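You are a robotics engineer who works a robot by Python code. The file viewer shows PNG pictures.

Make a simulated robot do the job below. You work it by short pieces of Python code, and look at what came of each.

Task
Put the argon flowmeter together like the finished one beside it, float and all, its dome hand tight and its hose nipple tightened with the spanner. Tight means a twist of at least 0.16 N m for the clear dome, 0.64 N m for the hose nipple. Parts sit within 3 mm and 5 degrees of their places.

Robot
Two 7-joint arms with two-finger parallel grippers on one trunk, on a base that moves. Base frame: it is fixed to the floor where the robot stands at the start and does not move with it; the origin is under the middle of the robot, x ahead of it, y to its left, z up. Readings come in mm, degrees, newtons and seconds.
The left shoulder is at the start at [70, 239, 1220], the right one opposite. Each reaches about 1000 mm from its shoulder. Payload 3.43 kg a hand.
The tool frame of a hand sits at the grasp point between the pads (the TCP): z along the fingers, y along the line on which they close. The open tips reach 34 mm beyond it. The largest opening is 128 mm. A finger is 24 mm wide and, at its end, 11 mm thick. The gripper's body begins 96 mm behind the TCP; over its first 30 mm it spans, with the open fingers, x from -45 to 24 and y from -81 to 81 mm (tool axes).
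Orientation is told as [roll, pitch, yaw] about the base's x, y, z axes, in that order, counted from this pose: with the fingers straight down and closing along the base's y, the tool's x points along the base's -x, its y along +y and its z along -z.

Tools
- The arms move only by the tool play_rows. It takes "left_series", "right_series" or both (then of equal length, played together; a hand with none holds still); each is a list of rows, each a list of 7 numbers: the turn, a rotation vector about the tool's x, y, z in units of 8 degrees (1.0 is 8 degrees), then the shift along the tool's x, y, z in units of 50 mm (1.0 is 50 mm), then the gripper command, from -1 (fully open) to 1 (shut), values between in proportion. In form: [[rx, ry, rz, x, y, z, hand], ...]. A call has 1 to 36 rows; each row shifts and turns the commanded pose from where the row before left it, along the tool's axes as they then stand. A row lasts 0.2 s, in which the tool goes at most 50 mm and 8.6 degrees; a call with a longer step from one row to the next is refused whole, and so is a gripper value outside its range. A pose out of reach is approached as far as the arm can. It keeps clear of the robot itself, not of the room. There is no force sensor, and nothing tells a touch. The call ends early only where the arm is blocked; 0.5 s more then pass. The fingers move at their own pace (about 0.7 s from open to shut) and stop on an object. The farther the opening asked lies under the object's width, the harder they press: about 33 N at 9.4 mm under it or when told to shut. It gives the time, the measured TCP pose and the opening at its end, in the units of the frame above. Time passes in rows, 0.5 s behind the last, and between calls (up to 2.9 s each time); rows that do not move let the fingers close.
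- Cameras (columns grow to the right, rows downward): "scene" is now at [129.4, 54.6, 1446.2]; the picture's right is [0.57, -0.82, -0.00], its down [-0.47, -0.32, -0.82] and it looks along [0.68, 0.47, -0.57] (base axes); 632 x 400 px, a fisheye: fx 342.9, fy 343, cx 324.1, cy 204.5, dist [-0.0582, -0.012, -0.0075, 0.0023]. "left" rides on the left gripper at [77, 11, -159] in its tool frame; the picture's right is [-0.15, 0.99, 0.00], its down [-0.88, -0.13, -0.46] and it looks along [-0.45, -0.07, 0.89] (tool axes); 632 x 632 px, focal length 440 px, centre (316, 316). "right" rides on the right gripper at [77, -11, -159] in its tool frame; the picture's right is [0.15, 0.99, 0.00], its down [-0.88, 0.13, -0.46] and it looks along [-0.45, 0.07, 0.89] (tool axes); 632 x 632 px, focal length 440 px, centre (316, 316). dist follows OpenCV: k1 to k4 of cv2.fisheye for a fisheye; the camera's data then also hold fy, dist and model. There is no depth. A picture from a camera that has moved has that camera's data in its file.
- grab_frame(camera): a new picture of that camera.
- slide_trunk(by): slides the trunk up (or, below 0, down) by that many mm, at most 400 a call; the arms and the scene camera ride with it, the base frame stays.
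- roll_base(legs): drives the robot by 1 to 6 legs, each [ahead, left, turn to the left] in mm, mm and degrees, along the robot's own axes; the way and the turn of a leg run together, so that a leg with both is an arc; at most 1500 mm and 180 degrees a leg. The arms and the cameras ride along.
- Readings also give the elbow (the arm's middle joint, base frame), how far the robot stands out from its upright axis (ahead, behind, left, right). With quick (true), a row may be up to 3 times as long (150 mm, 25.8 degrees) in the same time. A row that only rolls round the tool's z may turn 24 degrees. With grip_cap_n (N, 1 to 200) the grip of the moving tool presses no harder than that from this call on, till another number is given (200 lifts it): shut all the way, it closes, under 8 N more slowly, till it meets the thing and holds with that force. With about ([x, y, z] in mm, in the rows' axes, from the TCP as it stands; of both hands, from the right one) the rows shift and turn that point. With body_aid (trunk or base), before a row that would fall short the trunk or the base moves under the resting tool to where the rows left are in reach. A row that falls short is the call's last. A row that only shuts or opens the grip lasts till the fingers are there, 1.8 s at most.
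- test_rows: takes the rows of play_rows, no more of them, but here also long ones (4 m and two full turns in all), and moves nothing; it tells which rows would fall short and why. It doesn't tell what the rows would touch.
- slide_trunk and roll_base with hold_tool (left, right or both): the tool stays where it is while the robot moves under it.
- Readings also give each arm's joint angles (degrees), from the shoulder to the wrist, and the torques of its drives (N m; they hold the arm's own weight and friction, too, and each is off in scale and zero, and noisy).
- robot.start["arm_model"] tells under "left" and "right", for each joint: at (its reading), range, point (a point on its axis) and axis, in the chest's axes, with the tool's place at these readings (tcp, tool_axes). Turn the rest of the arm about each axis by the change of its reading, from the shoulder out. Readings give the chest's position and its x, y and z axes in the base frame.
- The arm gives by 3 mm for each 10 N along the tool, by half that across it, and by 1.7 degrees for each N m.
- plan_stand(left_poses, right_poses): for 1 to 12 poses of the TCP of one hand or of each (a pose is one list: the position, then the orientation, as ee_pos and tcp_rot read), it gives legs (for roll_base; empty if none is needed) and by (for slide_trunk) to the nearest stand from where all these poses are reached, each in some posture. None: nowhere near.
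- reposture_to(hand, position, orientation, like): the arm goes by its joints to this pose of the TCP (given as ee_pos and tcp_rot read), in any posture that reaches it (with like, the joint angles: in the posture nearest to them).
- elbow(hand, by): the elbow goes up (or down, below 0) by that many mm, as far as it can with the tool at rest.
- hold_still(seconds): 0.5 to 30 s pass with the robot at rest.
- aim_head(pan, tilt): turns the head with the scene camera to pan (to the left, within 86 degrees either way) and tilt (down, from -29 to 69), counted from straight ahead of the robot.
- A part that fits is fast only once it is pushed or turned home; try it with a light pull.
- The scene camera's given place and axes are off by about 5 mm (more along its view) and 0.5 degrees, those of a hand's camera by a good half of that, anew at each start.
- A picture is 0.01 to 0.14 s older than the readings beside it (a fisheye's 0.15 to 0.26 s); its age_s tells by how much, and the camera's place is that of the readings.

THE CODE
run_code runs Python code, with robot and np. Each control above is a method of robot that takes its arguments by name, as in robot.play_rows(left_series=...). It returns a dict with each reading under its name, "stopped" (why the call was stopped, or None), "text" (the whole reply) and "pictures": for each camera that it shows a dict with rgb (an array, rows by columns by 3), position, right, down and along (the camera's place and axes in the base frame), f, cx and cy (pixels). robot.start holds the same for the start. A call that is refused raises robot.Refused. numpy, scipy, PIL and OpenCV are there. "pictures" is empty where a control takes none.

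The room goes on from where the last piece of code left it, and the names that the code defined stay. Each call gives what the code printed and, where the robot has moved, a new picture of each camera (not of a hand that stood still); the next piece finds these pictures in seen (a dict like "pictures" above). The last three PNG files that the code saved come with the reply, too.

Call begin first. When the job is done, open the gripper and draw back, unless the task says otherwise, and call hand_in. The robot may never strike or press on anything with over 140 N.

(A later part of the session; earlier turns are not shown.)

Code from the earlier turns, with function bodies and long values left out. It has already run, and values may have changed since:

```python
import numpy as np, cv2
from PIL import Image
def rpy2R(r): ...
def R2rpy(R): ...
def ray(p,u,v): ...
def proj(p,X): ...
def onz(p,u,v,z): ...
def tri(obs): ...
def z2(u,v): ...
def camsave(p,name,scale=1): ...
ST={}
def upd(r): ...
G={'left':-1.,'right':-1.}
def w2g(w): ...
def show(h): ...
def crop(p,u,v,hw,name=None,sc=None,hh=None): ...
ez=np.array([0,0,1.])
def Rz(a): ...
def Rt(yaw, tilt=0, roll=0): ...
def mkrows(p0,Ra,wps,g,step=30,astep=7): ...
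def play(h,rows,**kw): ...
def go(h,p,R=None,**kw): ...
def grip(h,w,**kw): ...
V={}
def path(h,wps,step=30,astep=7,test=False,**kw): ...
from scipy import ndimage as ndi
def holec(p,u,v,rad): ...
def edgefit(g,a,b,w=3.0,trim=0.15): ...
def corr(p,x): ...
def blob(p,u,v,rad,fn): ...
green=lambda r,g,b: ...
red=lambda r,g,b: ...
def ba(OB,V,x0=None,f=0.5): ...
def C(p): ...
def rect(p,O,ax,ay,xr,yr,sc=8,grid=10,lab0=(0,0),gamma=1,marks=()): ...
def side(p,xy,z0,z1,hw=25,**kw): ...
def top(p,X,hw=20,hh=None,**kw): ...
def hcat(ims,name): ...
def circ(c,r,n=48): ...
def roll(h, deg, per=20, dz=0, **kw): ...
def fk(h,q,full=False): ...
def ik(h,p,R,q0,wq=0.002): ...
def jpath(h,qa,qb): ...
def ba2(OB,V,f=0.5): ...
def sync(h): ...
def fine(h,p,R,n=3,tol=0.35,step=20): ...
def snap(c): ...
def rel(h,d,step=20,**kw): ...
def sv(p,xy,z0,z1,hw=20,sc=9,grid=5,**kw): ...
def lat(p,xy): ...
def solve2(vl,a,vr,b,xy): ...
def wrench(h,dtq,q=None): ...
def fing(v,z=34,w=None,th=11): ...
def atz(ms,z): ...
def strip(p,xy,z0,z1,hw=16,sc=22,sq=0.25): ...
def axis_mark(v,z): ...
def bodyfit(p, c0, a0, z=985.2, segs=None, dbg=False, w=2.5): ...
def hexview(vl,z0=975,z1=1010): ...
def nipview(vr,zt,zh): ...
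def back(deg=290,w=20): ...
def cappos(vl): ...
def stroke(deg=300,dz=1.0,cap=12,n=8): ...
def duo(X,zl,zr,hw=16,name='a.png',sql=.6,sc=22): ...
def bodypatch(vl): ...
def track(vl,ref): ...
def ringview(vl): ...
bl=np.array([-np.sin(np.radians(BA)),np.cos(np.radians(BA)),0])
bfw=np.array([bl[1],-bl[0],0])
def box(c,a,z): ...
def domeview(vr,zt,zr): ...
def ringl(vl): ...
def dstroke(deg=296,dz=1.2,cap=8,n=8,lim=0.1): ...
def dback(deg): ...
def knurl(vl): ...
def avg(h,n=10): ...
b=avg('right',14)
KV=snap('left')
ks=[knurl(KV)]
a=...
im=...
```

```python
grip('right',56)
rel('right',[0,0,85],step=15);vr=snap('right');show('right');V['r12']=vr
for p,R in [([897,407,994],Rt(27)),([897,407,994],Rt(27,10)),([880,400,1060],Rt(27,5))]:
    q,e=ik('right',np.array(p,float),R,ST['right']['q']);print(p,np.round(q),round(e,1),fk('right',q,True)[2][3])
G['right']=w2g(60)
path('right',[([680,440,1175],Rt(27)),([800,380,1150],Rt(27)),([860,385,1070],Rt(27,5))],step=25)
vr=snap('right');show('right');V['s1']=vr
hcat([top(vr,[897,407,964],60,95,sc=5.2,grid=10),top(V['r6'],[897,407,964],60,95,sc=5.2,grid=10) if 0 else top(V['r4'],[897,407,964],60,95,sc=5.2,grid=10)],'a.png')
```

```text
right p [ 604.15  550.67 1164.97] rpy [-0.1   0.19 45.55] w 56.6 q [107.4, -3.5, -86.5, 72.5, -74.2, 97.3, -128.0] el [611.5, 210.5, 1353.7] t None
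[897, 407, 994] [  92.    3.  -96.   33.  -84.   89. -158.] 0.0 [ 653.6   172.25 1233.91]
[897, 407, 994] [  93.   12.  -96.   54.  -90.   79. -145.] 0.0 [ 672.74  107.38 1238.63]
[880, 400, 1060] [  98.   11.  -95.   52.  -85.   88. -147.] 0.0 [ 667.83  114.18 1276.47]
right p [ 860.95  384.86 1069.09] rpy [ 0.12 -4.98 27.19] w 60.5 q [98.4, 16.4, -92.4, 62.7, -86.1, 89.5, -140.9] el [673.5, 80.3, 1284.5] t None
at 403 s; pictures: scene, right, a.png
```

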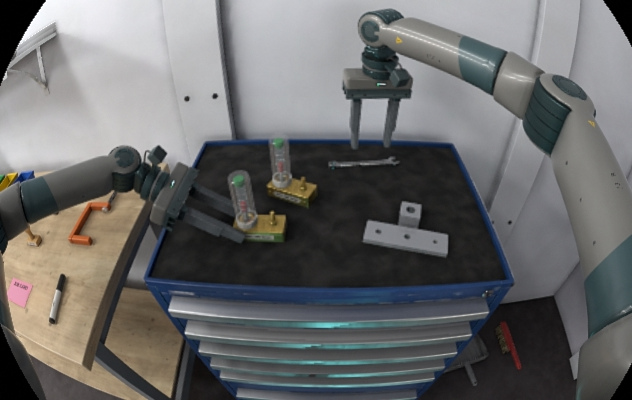

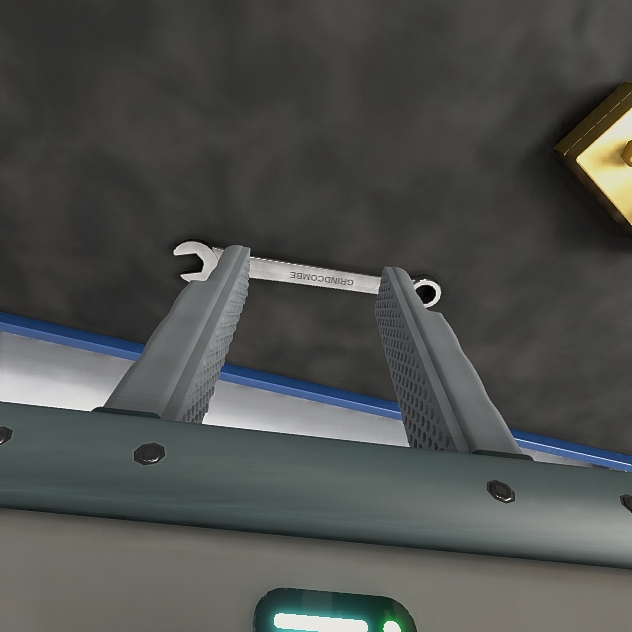

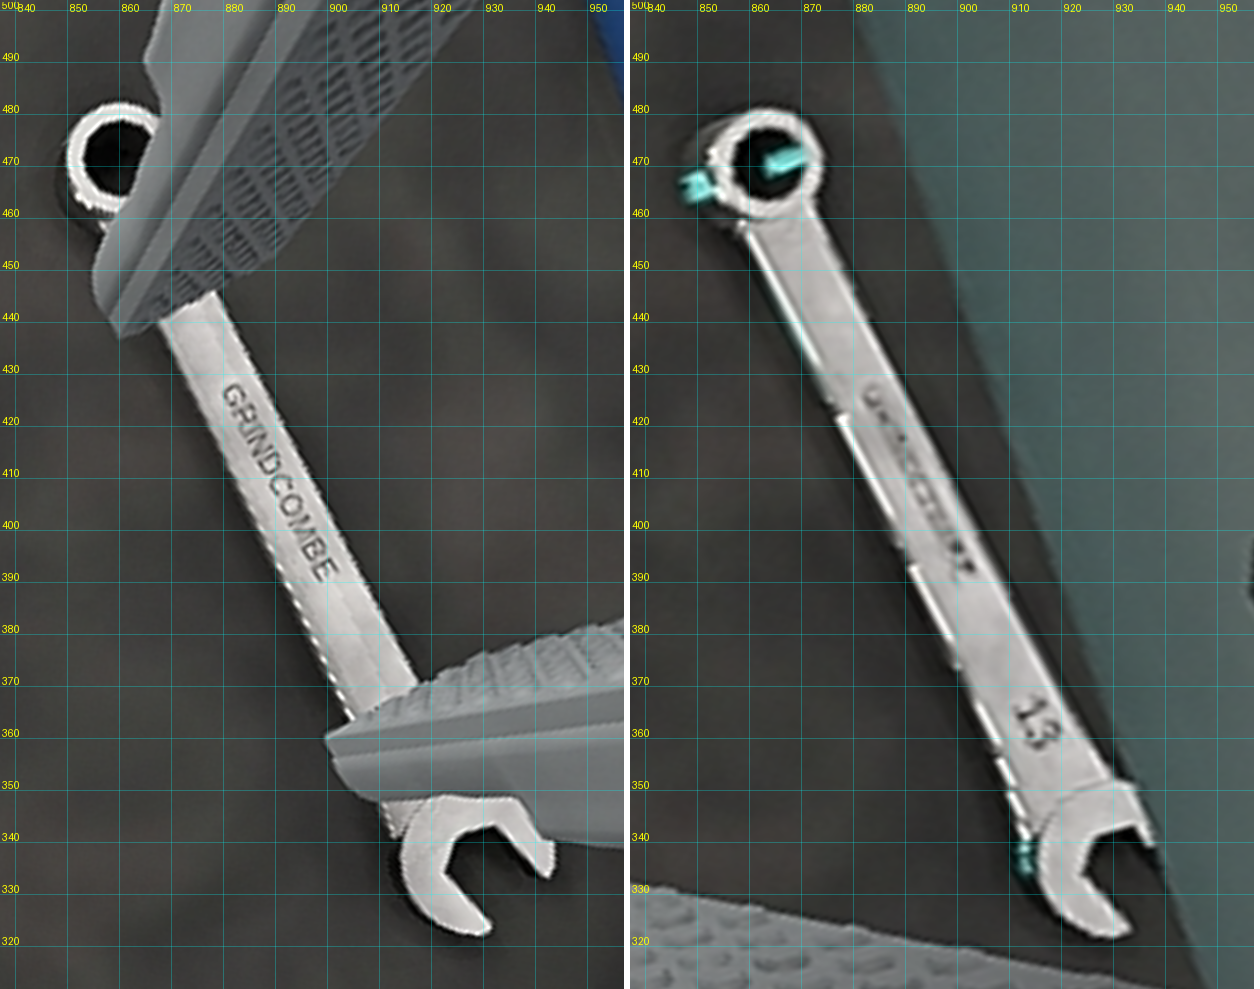

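```python
go('right',[760,360,1130],Rt(27),step=25)
roll('right',270,per=20);snap('right');show('right')
G['right']=w2g(36)
SG=np.array([893.4,406.1,0])
print(path('right',[(SG+[0,0,1060],Rt(117.2)),(SG+[0,0,993],Rt(117.2))],test=True))
path('right',[(SG+[-20,-7,1080],Rt(117.2)),(SG+[0,0,1025],Rt(117.2),12)],step=25)
vr=snap('right');show('right');V['s2']=vr
def tooltop(v,z,xr=(-100,110),yr=(-30,30),sc=7,grid=10,marks=()):
    # view of the plane at height z, right = tool +x, origin on the tool axis
    ax=v['tR'][:,0]*[1,1,0];ax/=np.linalg.norm(ax);ay=np.cross(ez,ax)
    return rect(v,axis_mark(v,z),ax,ay,xr,yr,sc=sc,grid=grid,marks=marks)
tooltop(vr,964).save('a.png')
```

```text
right p [ 760.3   361.83 1129.88] rpy [ -0.17   0.01 116.5 ] w 60.5 q [120.7, 17.7, -118.9, 82.0, -58.2, 77.6, 136.8] el [630.7, 50.1, 1423.4] t None
every row is in reach
right p [ 892.88  405.53 1025.46] rpy [ -0.13   0.02 117.5 ] w 37.6 q [101.7, 4.0, -119.0, 39.3, -60.7, 81.8, 112.8] el [649.5, 160.8, 1295.5] t None
at 410 s; pictures: scene, right, a.png
```

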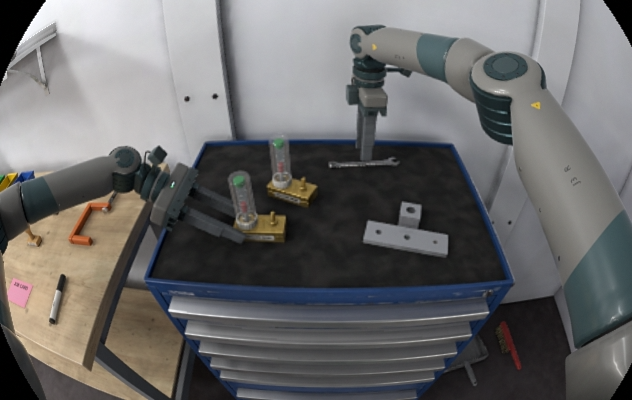

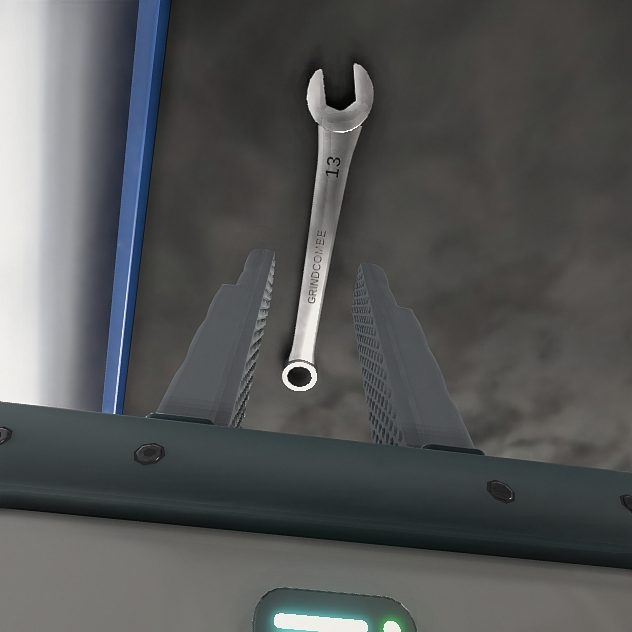

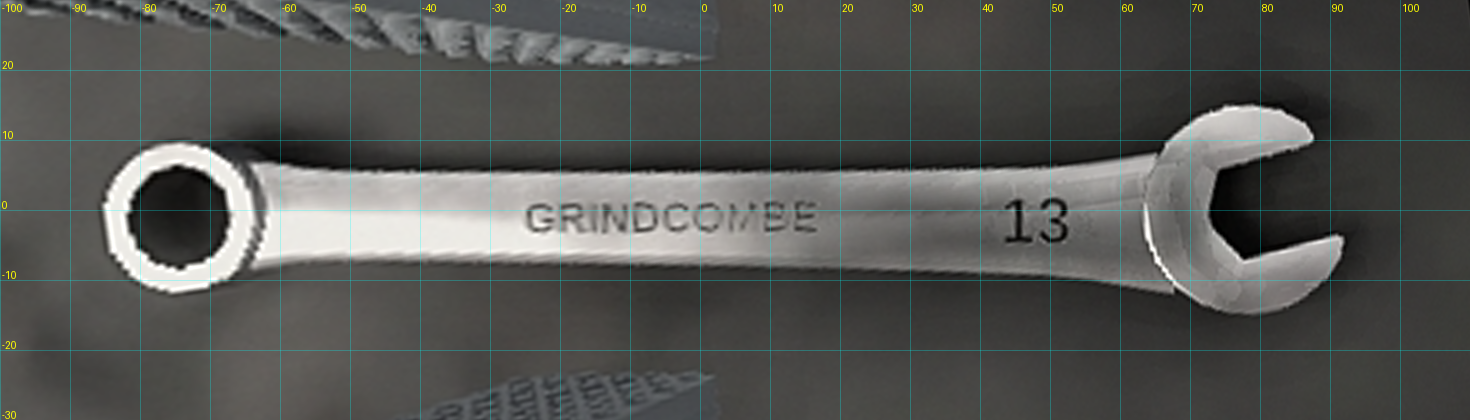

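```python
ax=vr['tR'][:,0]*[1,1,0];ax/=np.linalg.norm(ax);ay=np.cross(ez,ax)
rel('right',-1.1*ay+[0,0,-25],step=6);vr=snap('right');show('right')
tq0=avg('right',3)[0]
for i in range(8):
    r=rel('right',[0,0,-1.5],step=1)
    F=wrench('right',np.array(r['right_joint torques'])-tq0);vr=snap('right')
    print(ST['right']['p'],'F',F)
    if F[2]>2.0: break
tooltop(vr,964).save('a.png')
```

```text
right p [ 893.21  406.02 1000.59] rpy [ -0.01   0.04 117.44] w 35.4 q [99.8, 3.9, -119.3, 39.1, -61.4, 80.1, 112.8] el [652.5, 164.9, 1279.7] t None
[893.4  406.99 999.95] F [ 0.58  0.11 -0.73]
[892.15 405.83 997.18] F [-0.22 -0.06 -0.03]
[892.06 406.31 996.45] F [-0.4  -0.25  0.45]
[893.19 406.55 995.03] F [ 0.28 -0.18  0.75]
[891.59 406.11 994.42] F [-0.09  1.1   1.3 ]
[891.64 406.05 994.41] F [-0.4   1.18  2.85]
at 417 s; pictures: scene, right, a.png
```

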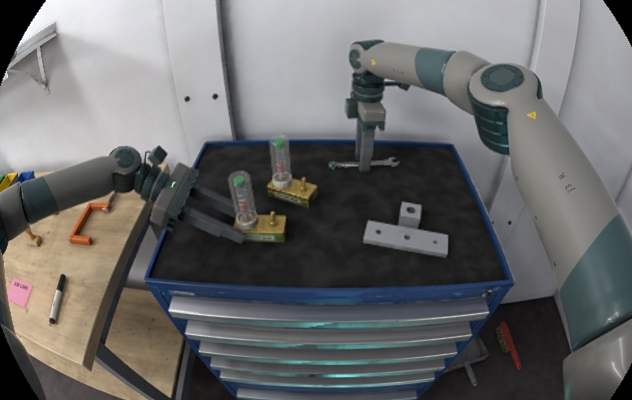

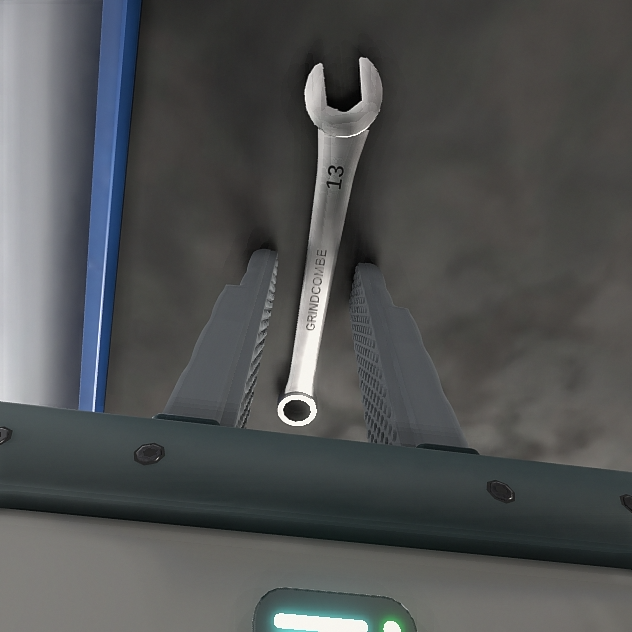

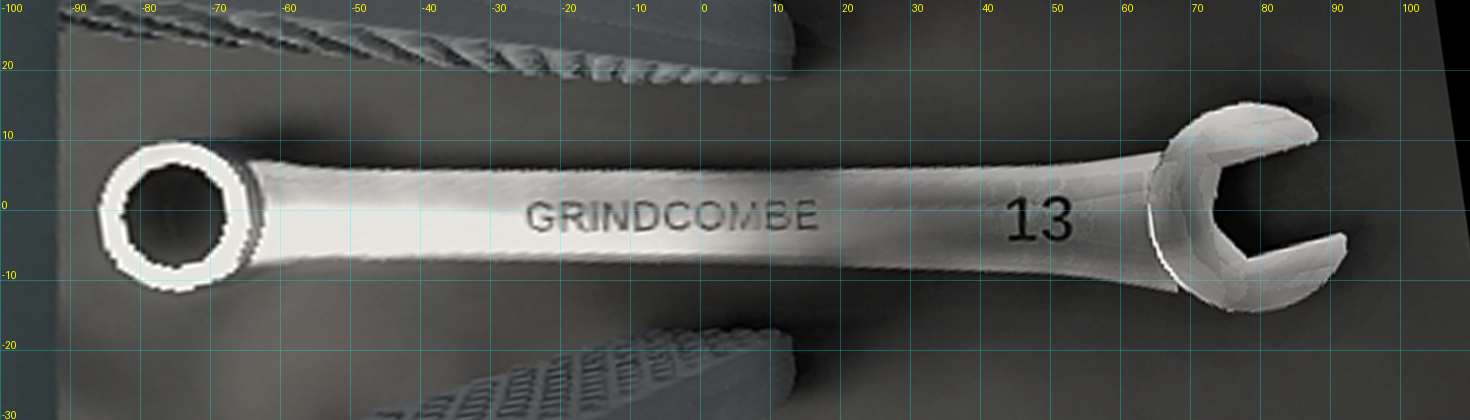

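```python
r=rel('right',[0,0,3.5]);print(r['right_ee_pos'],wrench('right',np.array(r['right_joint torques'])-tq0))
r=rel('right',-1.1*ay);print(r['right_ee_pos'],wrench('right',np.array(r['right_joint torques'])-tq0))
grip('right',0,grip_cap_n=12);robot.hold_still(seconds=0.5)
r=grip('right',0,grip_cap_n=200);upd(robot.hold_still(seconds=0.5))
v=snap('right');show('right');SPICK=(v['tp'].copy(),v['tR'].copy())
rel('right',[0,0,10],step=3);rel('right',[0,0,30],step=10)
vr=snap('right');show('right')
a=tooltop(v,v['tp'][2]-30);b_=tooltop(vr,vr['tp'][2]-30)
o=Image.new('RGB',(a.width,a.height*2));o.paste(a,(0,0));o.paste(b_,(0,a.height));o.save('a.png')
```

```text
[891.6, 405.3, 994.9] [-0.51 -0.11 -0.74]
[890.4, 405.7, 994.8] [-0.29 -0.35 -0.13]
right p [891.59 404.95 995.91] rpy [  0.13  -0.   117.49] w 12.7 q [99.6, 4.3, -119.3, 40.1, -61.6, 79.7, 113.3] el [653.8, 160.6, 1280.6] t None
right p [ 890.68  404.87 1035.95] rpy [  0.19  -0.02 117.49] w 12.7 q [102.4, 4.3, -118.3, 39.8, -60.9, 82.8, 113.1] el [650.5, 159.9, 1300.6] t None
at 426 s; pictures: scene, right, a.png
```

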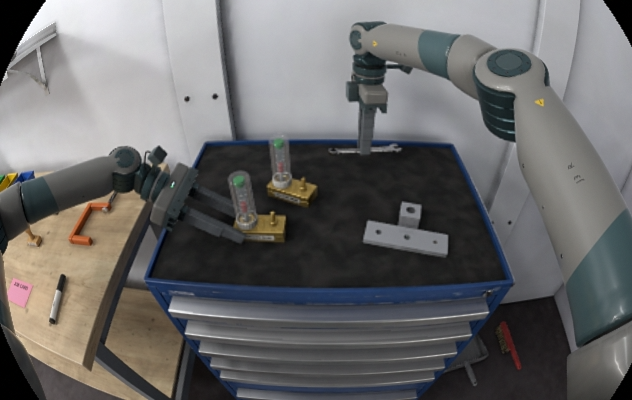

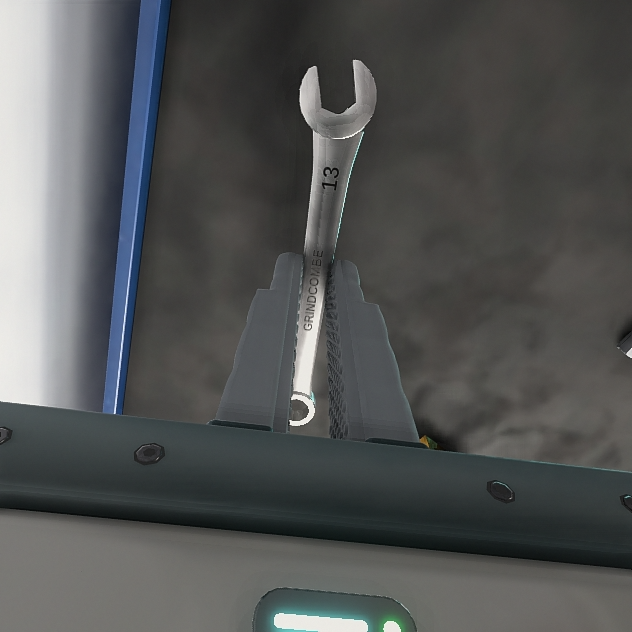

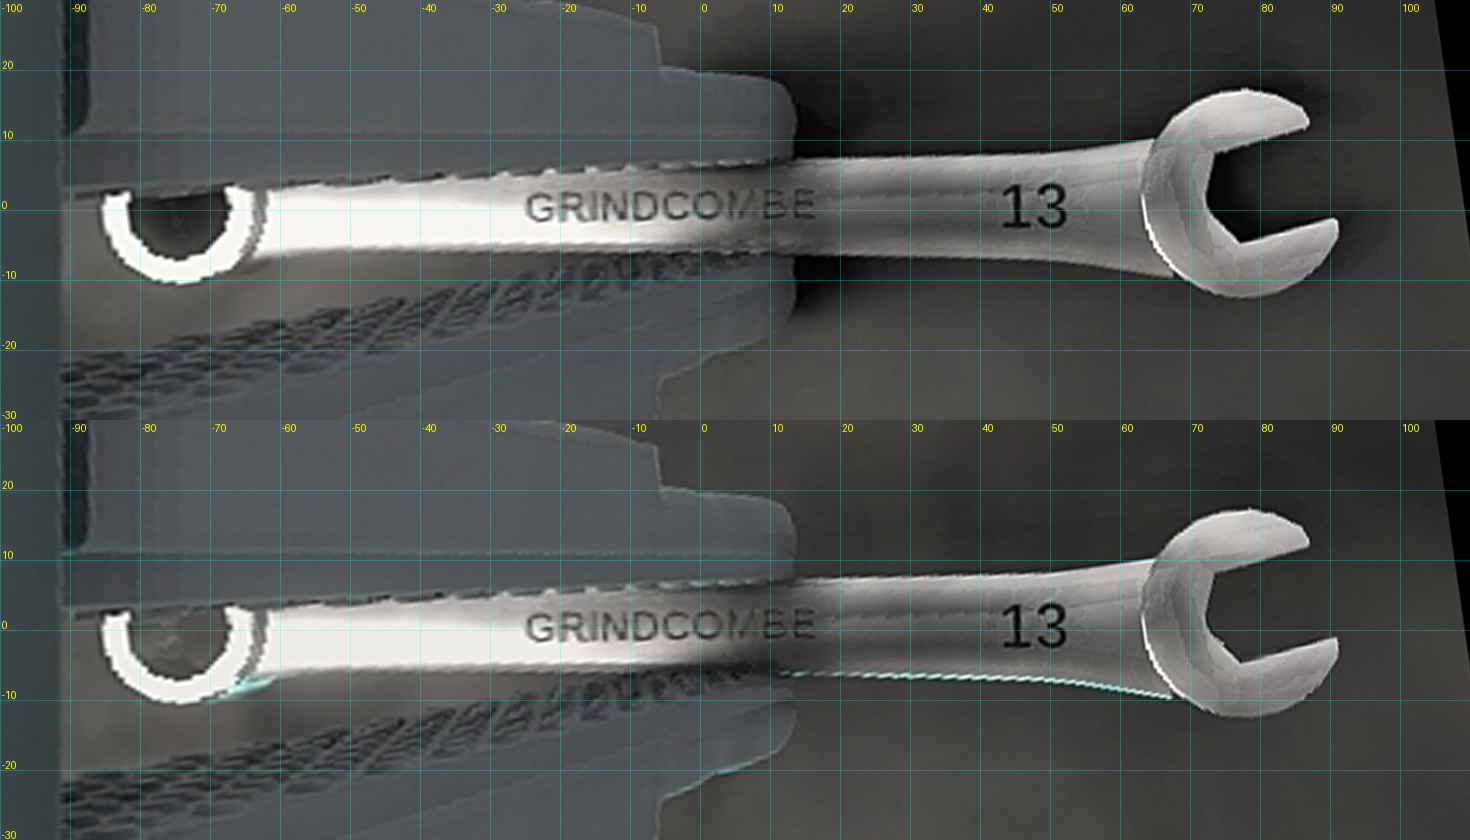

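```python
path('right',[([880,402,1075],Rt(117.5)),([720,375,1075],Rt(117.5))],step=20)
roll('right',-127.5,per=12);snap('right');show('right')
NP=np.array([621.3,504.8,992.5])
def u(a): return np.array([np.cos(np.radians(a)),np.sin(np.radians(a)),0])
tgt=NP+112*u(-115);tgt[2]=1062
path('right',[([640,385,1068],Rt(-115)),(tgt,Rt(-115))],step=15)
vr=snap('right');show('right');V['s3']=vr
hcat([top(vr,NP,14,sc=24,grid=5),top(V['r12'],NP,14,sc=24,grid=5)],'a.png')
```

```text
right p [ 719.81  374.92 1073.59] rpy [   0.22    0.08 -115.44] w 12.7 q [108.6, 20.6, -104.6, 90.6, -73.0, 82.2, 22.0] el [663.5, 36.8, 1347.5] t None
right p [ 573.09  403.17 1061.88] rpy [  -0.34   -0.01 -114.92] w 12.7 q [111.7, 15.1, -103.9, 109.4, -72.4, 75.8, 44.4] el [647.4, 77.4, 1372.2] t None
at 435 s; pictures: scene, right, a.png
```

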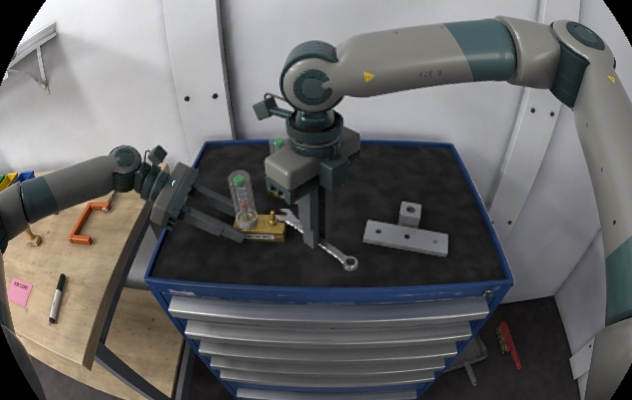

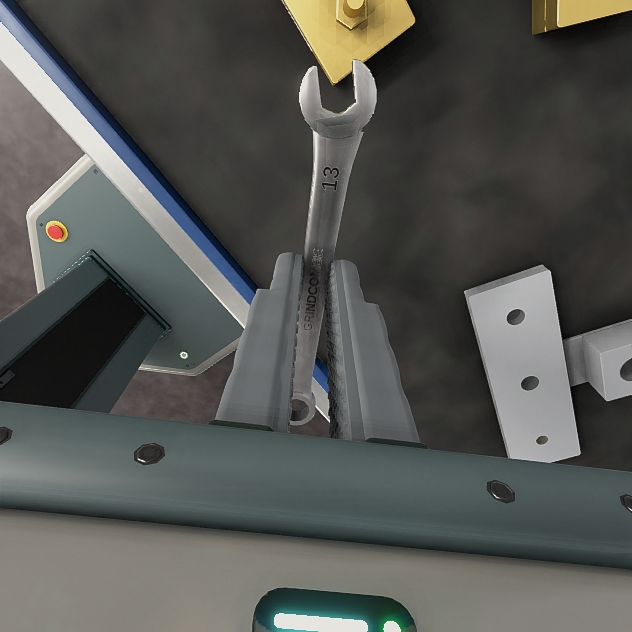

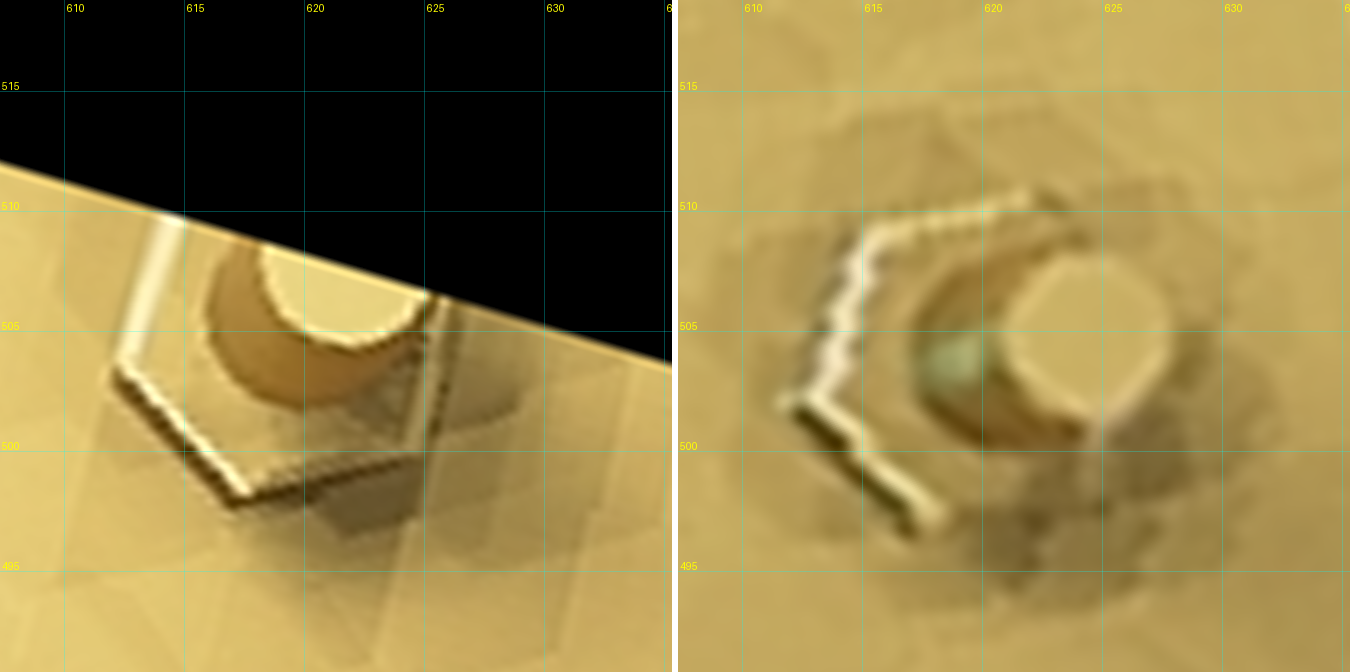

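```python
NP=np.array([619.7,505.3,992.5]);D=73.7
def sp_pose(center,d,z):
    a=d-14.7;p=np.array(center,float)-79.0*u(a)-2.8*u(a+90);p[2]=z;return p,Rt(a-180)
p,R=sp_pose(NP-19*u(D),D,1027)
path('right',[(p+[0,0,25],R),(p,R,6)],step=10)
def jawview(vr,d=None,zh=992.5,c=None,sc=22,xr=(-32,14),marks=()):
    d=D if d is None else d;c=NP if c is None else c
    return rect(vr,[c[0],c[1],zh],u(d),u(d+90),xr,(-18,18),sc=sc,grid=5,marks=marks)
vr=snap('right');vl=snap('left');show('right')
jawview(vr).save('a.png');crop(vl,290,150,70,'b.png')
```

```text
right p [ 578.07  417.07 1026.75] rpy [   0.22    0.28 -120.89] w 12.7 q [109.2, 12.7, -106.4, 107.7, -75.8, 73.3, 51.2] el [651.8, 96.8, 1354.7] t None
at 437 s; pictures: scene, right, a.png, b.png
```

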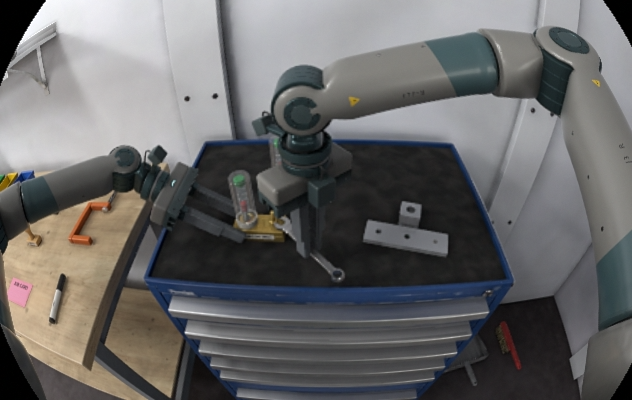

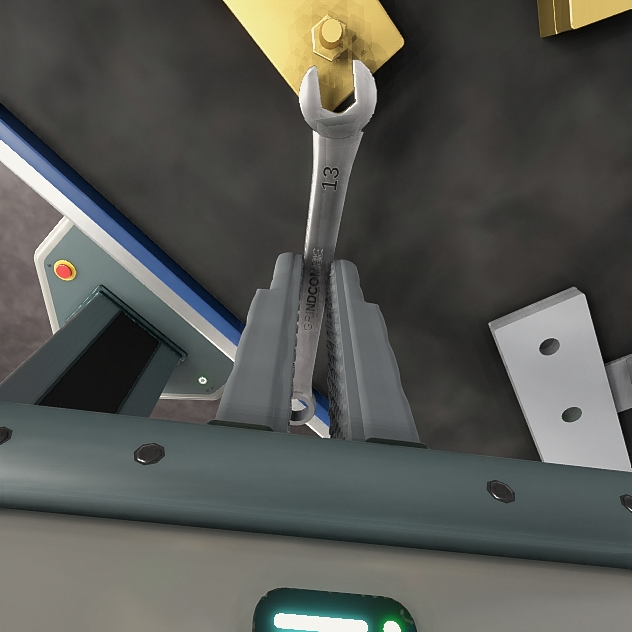

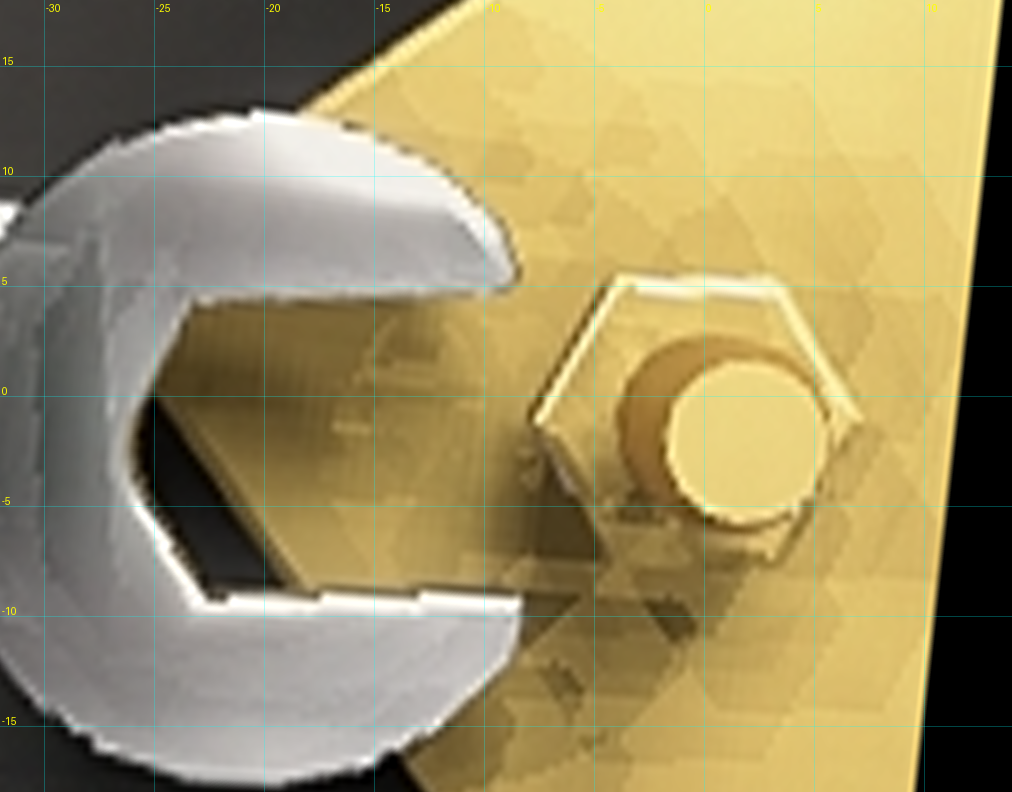

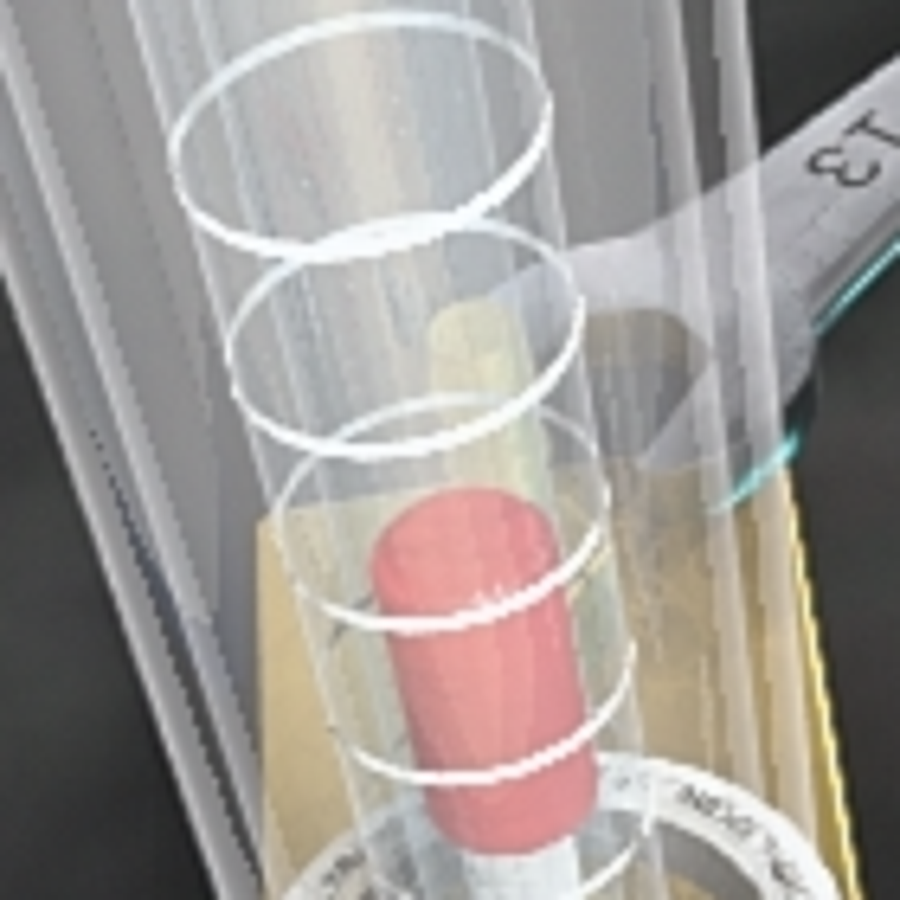

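```python
rel('right',0.9*u(D+90)+[0,0,-4.3],step=2)
rel('right',2.5*u(D),step=1.5)
vr=snap('right');vl=snap('left');show('right')
jawview(vr).save('a.png')
bR=avg('right',6);print(bR[0],bR[2])
```

```text
right p [ 576.01  419.31 1022.89] rpy [   0.24    0.24 -120.87] w 12.7 q [108.8, 12.4, -106.6, 107.5, -76.2, 73.1, 51.4] el [653.3, 101.2, 1354.5] t None
[17.17  2.73  8.54 -2.6  -0.16  0.1  -0.1 ] [21.34  1.11 10.48 -0.88  0.79  0.38  0.1 ]
at 442 s; pictures: scene, right, a.png
```

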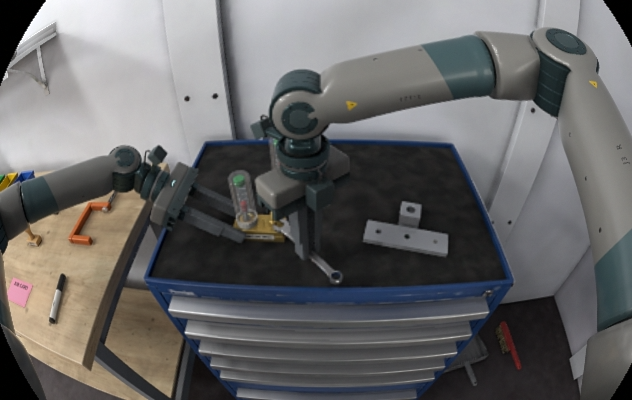

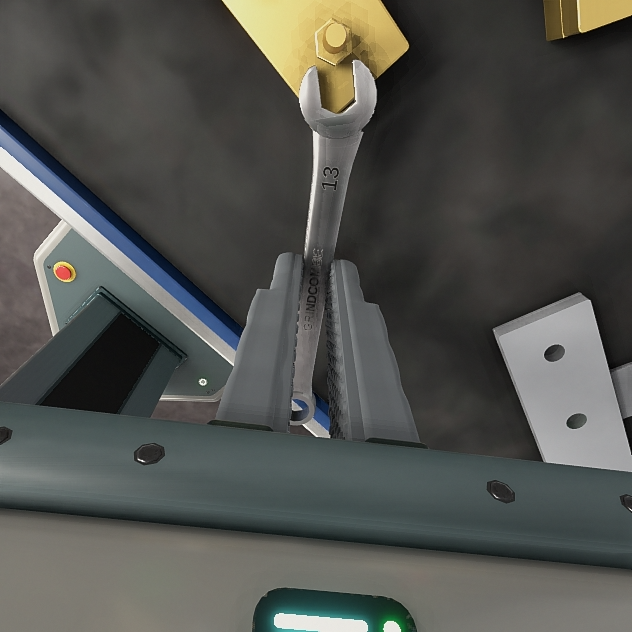

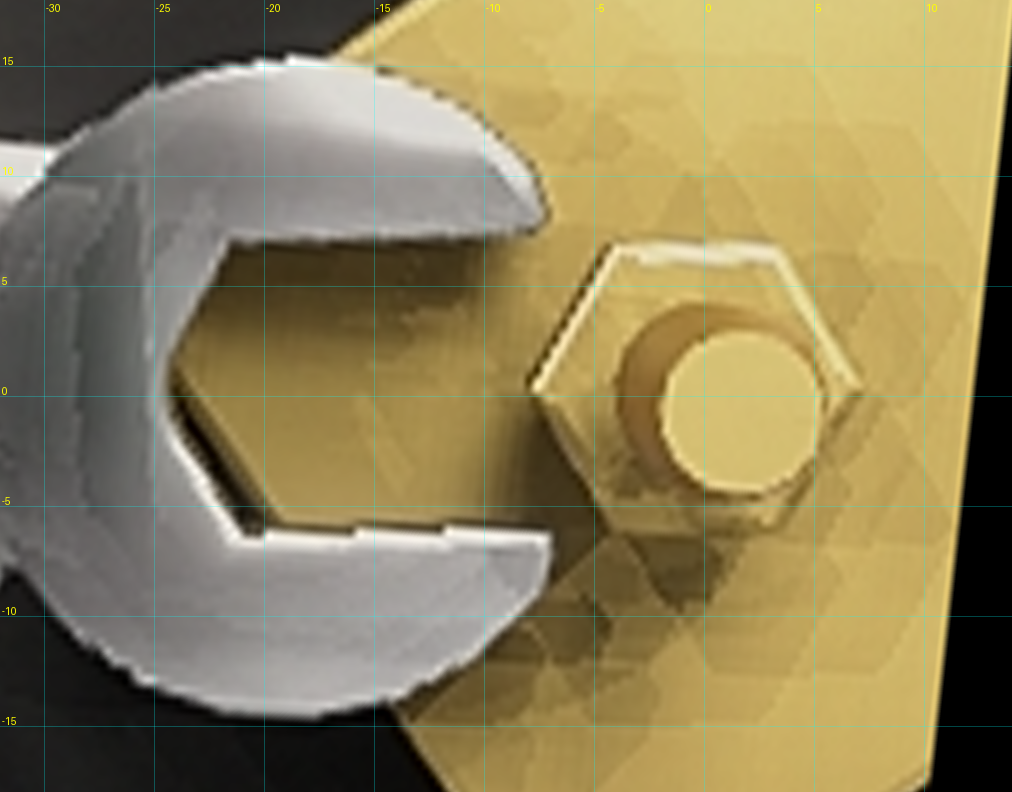

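```python
rel('right',-0.3*u(D+90)+1.5*u(D))
r=rel('right',7*u(D),step=1);print(wrench('right',np.array(r['right_joint torques'])-bR[0]))
vr=snap('right');show('right')
jawview(vr).save('a.png')
```

```text
[-0.41  0.19 -0.07]
right p [ 579.87  428.2  1022.92] rpy [   0.15    0.16 -120.82] w 12.7 q [108.4, 11.5, -106.4, 105.7, -75.9, 73.4, 50.5] el [655.2, 104.8, 1349.4] t None
at 444 s; pictures: scene, right, a.png
```

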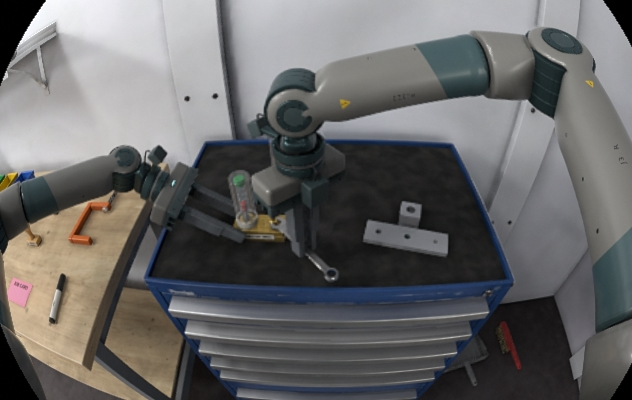

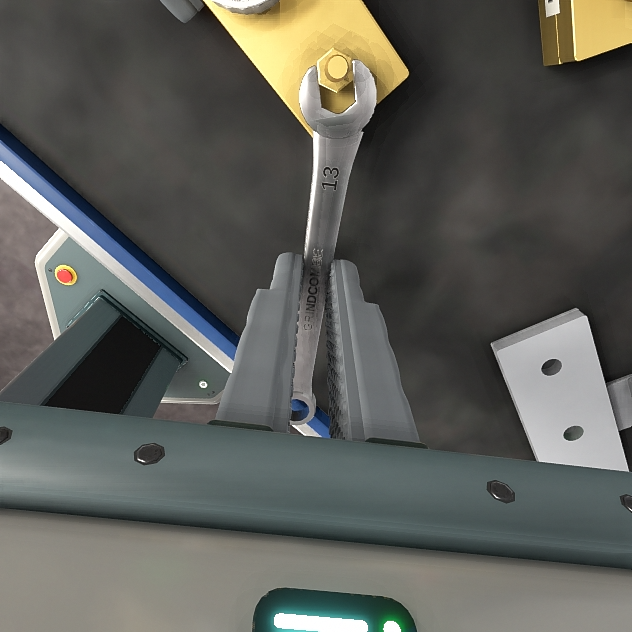

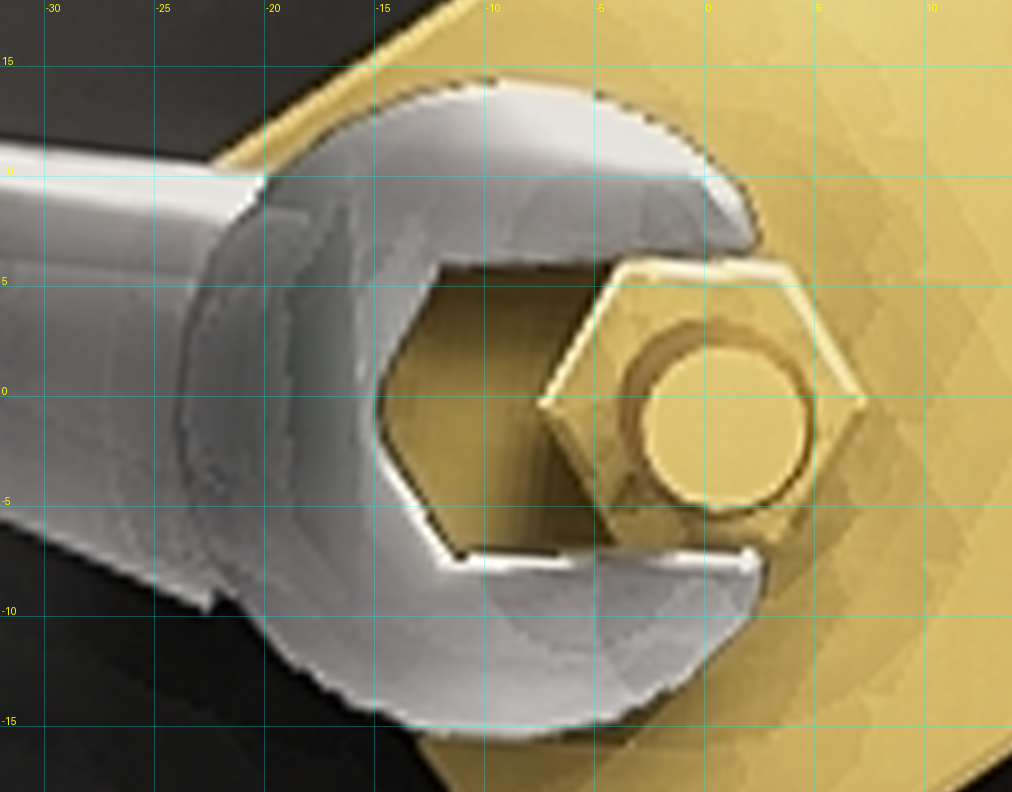

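```python
r=rel('right',7.0*u(D),step=1);print(wrench('right',np.array(r['right_joint torques'])-bR[0]))
vr=snap('right');vl=snap('left');show('right')
jawview(vr,xr=(-20,16)).save('a.png')
def hexm(z,d=None,c=None,r=7.5):
    d=D if d is None else d;c=NP if c is None else c
    return np.array([[c[0],c[1],z]+r*u(d+60*k) for k in range(7)])
hcat([side(vl,NP,965,1025,30,sc=12,grid=5),side(vl,NP,965,1025,30,sc=12,grid=0,marks=[hexm(992.5),hexm(985.3)])],'b.png')
```

```text
[-0.46 -2.69  0.1 ]
right p [ 581.34  434.59 1024.19] rpy [   0.32    0.3  -120.88] w 12.7 q [108.3, 10.7, -106.3, 104.4, -75.7, 73.7, 50.1] el [653.5, 112.7, 1348.2] t None
at 446 s; pictures: scene, right, a.png, b.png
```

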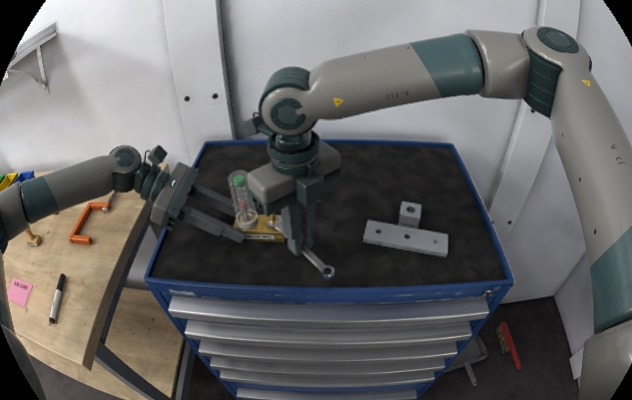

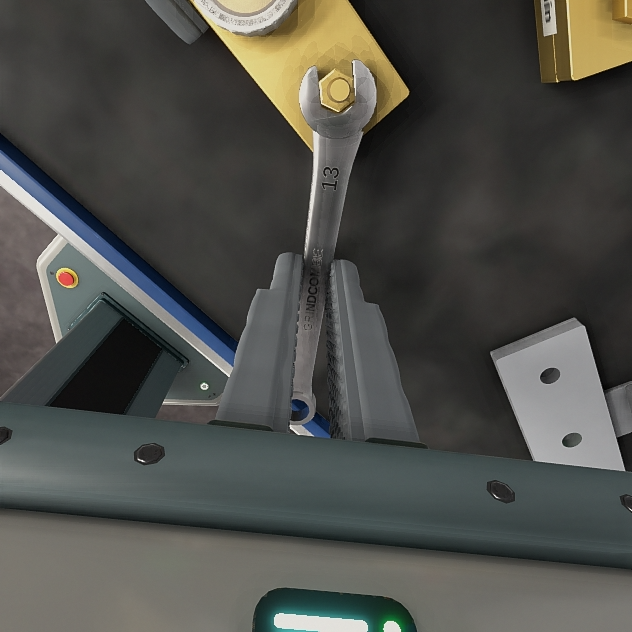

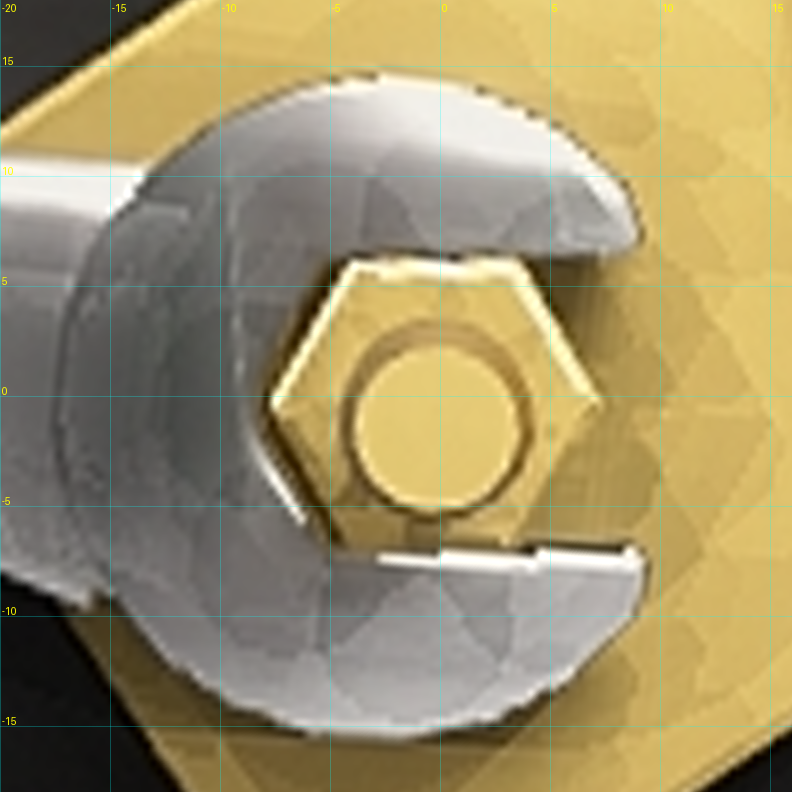

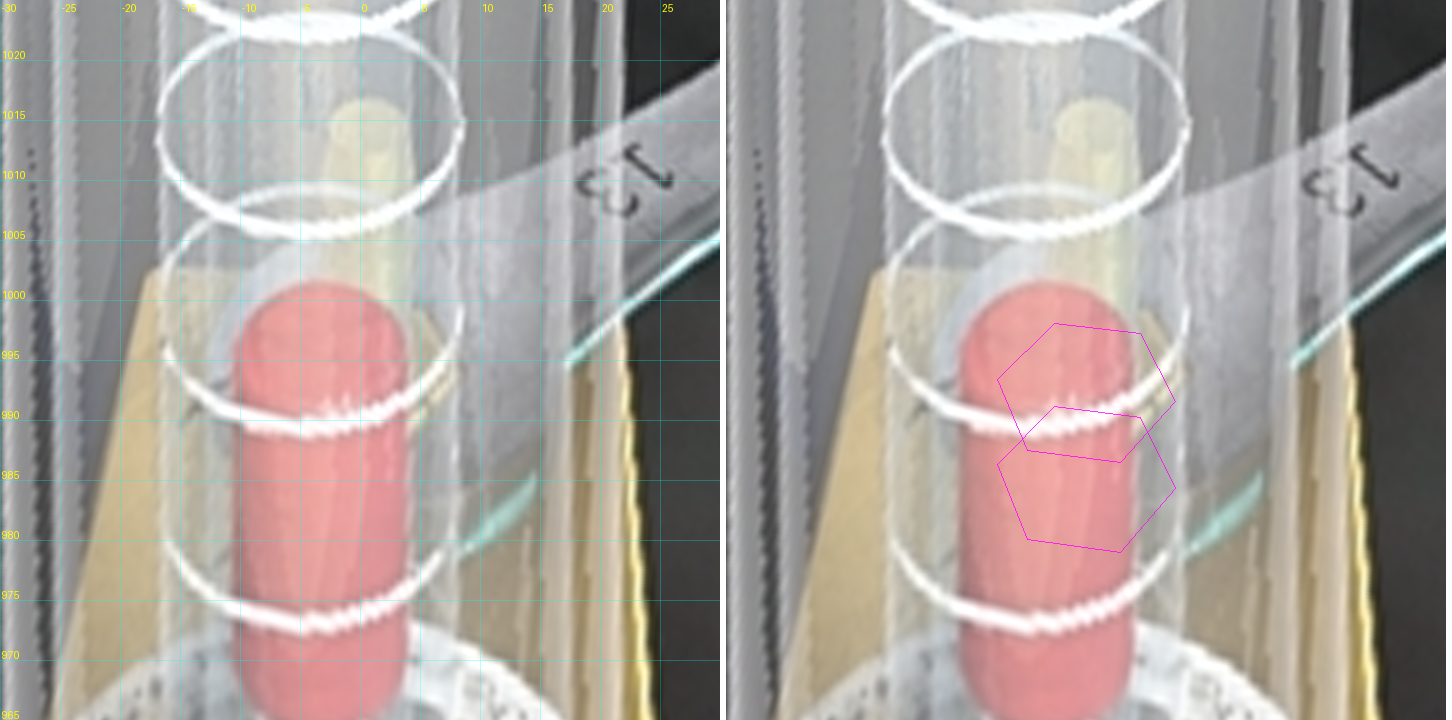

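```python
hc=NP-0.2*u(D)-0.35*u(D+90);AB=vr['tR'].T@(hc-vr['tp']);AB[2]=32;print('about',AB)
rel('right',[0,0,-1.2]-0.2*u(D))
def wrenchP(h,dtq,P,full=False):
    # force and moment that the arm exerts on the world at point P
    p,R,pts,axs=fk(h,ST[h]['q'],True);P=p+(P-ST[h]['p'])
    J=np.c_[np.cross(axs,(P-pts)/1000),axs]
    wgt=1/np.array([.7,.7,.6,.5,.07,.07,.05]);pri=np.diag([1/30,1/30,1/3,1/.05,1/.05,1/5])
    x=np.linalg.lstsq(np.vstack([J*wgt[:,None],pri]),np.r_[np.array(dtq)*wgt,np.zeros(6)],rcond=None)[0]
    return x
LOG=[];tot=0
def turn(deg,n=4):
    global tot
    k=int(np.ceil(abs(deg)/1.0))
    r=play('right',[[0,0,deg/k/8,0,0,0,G['right']]]*k,about=[float(x) for x in AB]);tot+=deg
    a=avg('right',n);vr=snap('right');P=ST['right']['p']+ST['right']['R']@AB
    w=wrenchP('right',a[0]-bR[0],P)
    bf=bodyfit(vr,[612,531],17.5,segs=[('B',-44,-5),('R',2,19),('F',-20,10)],w=3.5)
    print('tot',tot,'yaw',ST['right']['rpy'][2],'w',ST['right']['w'],'dtq',a[0]-bR[0],'F',w[:3],'twist',round(-w[5],2),'| L dtq',(a[2]-bR[2])[4:],'body',bf['a'],bf['mad'],r['stopped'])
    LOG.append((tot,vr,a,w));return -w[5],vr
tw,vr=turn(0.01)
for i in range(6):
    tw,vr=turn(2)
    if tw>0.55: break
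jawview(vr,xr=(-20,16)).save('a.png')
```

```text
about [80.1  -3.16 32.  ]
tot 0.01 yaw -120.9 w 12.7 dtq [ 0.63 -0.29  0.15 -0.11 -0.12 -0.23 -0.07] F [0.03 0.79 0.4 ] twist -0.04 | L dtq [ 0.06 -0.23  0.05] body 18.01 0.03 None
tot 2.01 yaw -122.9 w 12.7 dtq [ 0.5  -0.82  0.71 -0.22 -0.25 -0.68 -0.18] F [-0.11  2.6   0.13] twist -0.07 | L dtq [ 0.22 -0.24  0.01] body 18.05 0.02 None
tot 4.01 yaw -124.67 w 12.7 dtq [ 0.25 -1.22  0.89 -0.46 -0.26 -0.77 -0.06] F [-0.08  3.06 -0.15] twist 0.07 | L dtq [ 0.3  -0.33  0.03] body 17.94 0.02 None
tot 6.01 yaw -126.72 w 12.7 dtq [ 0.31 -1.61  0.78 -0.38 -0.13 -0.82 -0.1 ] F [-0.63  3.08 -0.24] twist 0.08 | L dtq [ 0.35 -0.27  0.11] body 17.77 0.03 None
tot 8.01 yaw -128.4 w 12.7 dtq [ 0.08 -0.66  0.95 -0.67 -0.25 -0.78  0.09] F [ 0.02  3.16 -0.18] twist 0.24 | L dtq [ 0.49 -0.14  0.08] body 17.69 0.03 None
tot 10.01 yaw -130.58 w 12.7 dtq [-0.27 -0.75  0.31 -0.81 -0.15 -0.76  0.19] F [-0.    3.21 -1.15] twist 0.35 | L dtq [ 0.56 -0.01  0.08] body 17.45 0.02 None
tot 12.01 yaw -132.37 w 12.7 dtq [-0.16 -0.73  0.55 -0.65 -0.01 -0.68  0.23] F [-0.48  2.61 -0.55] twist 0.39 | L dtq [0.5  0.2  0.17] body 17.22 0.02 None
at 466 s; pictures: scene, right, a.png
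```

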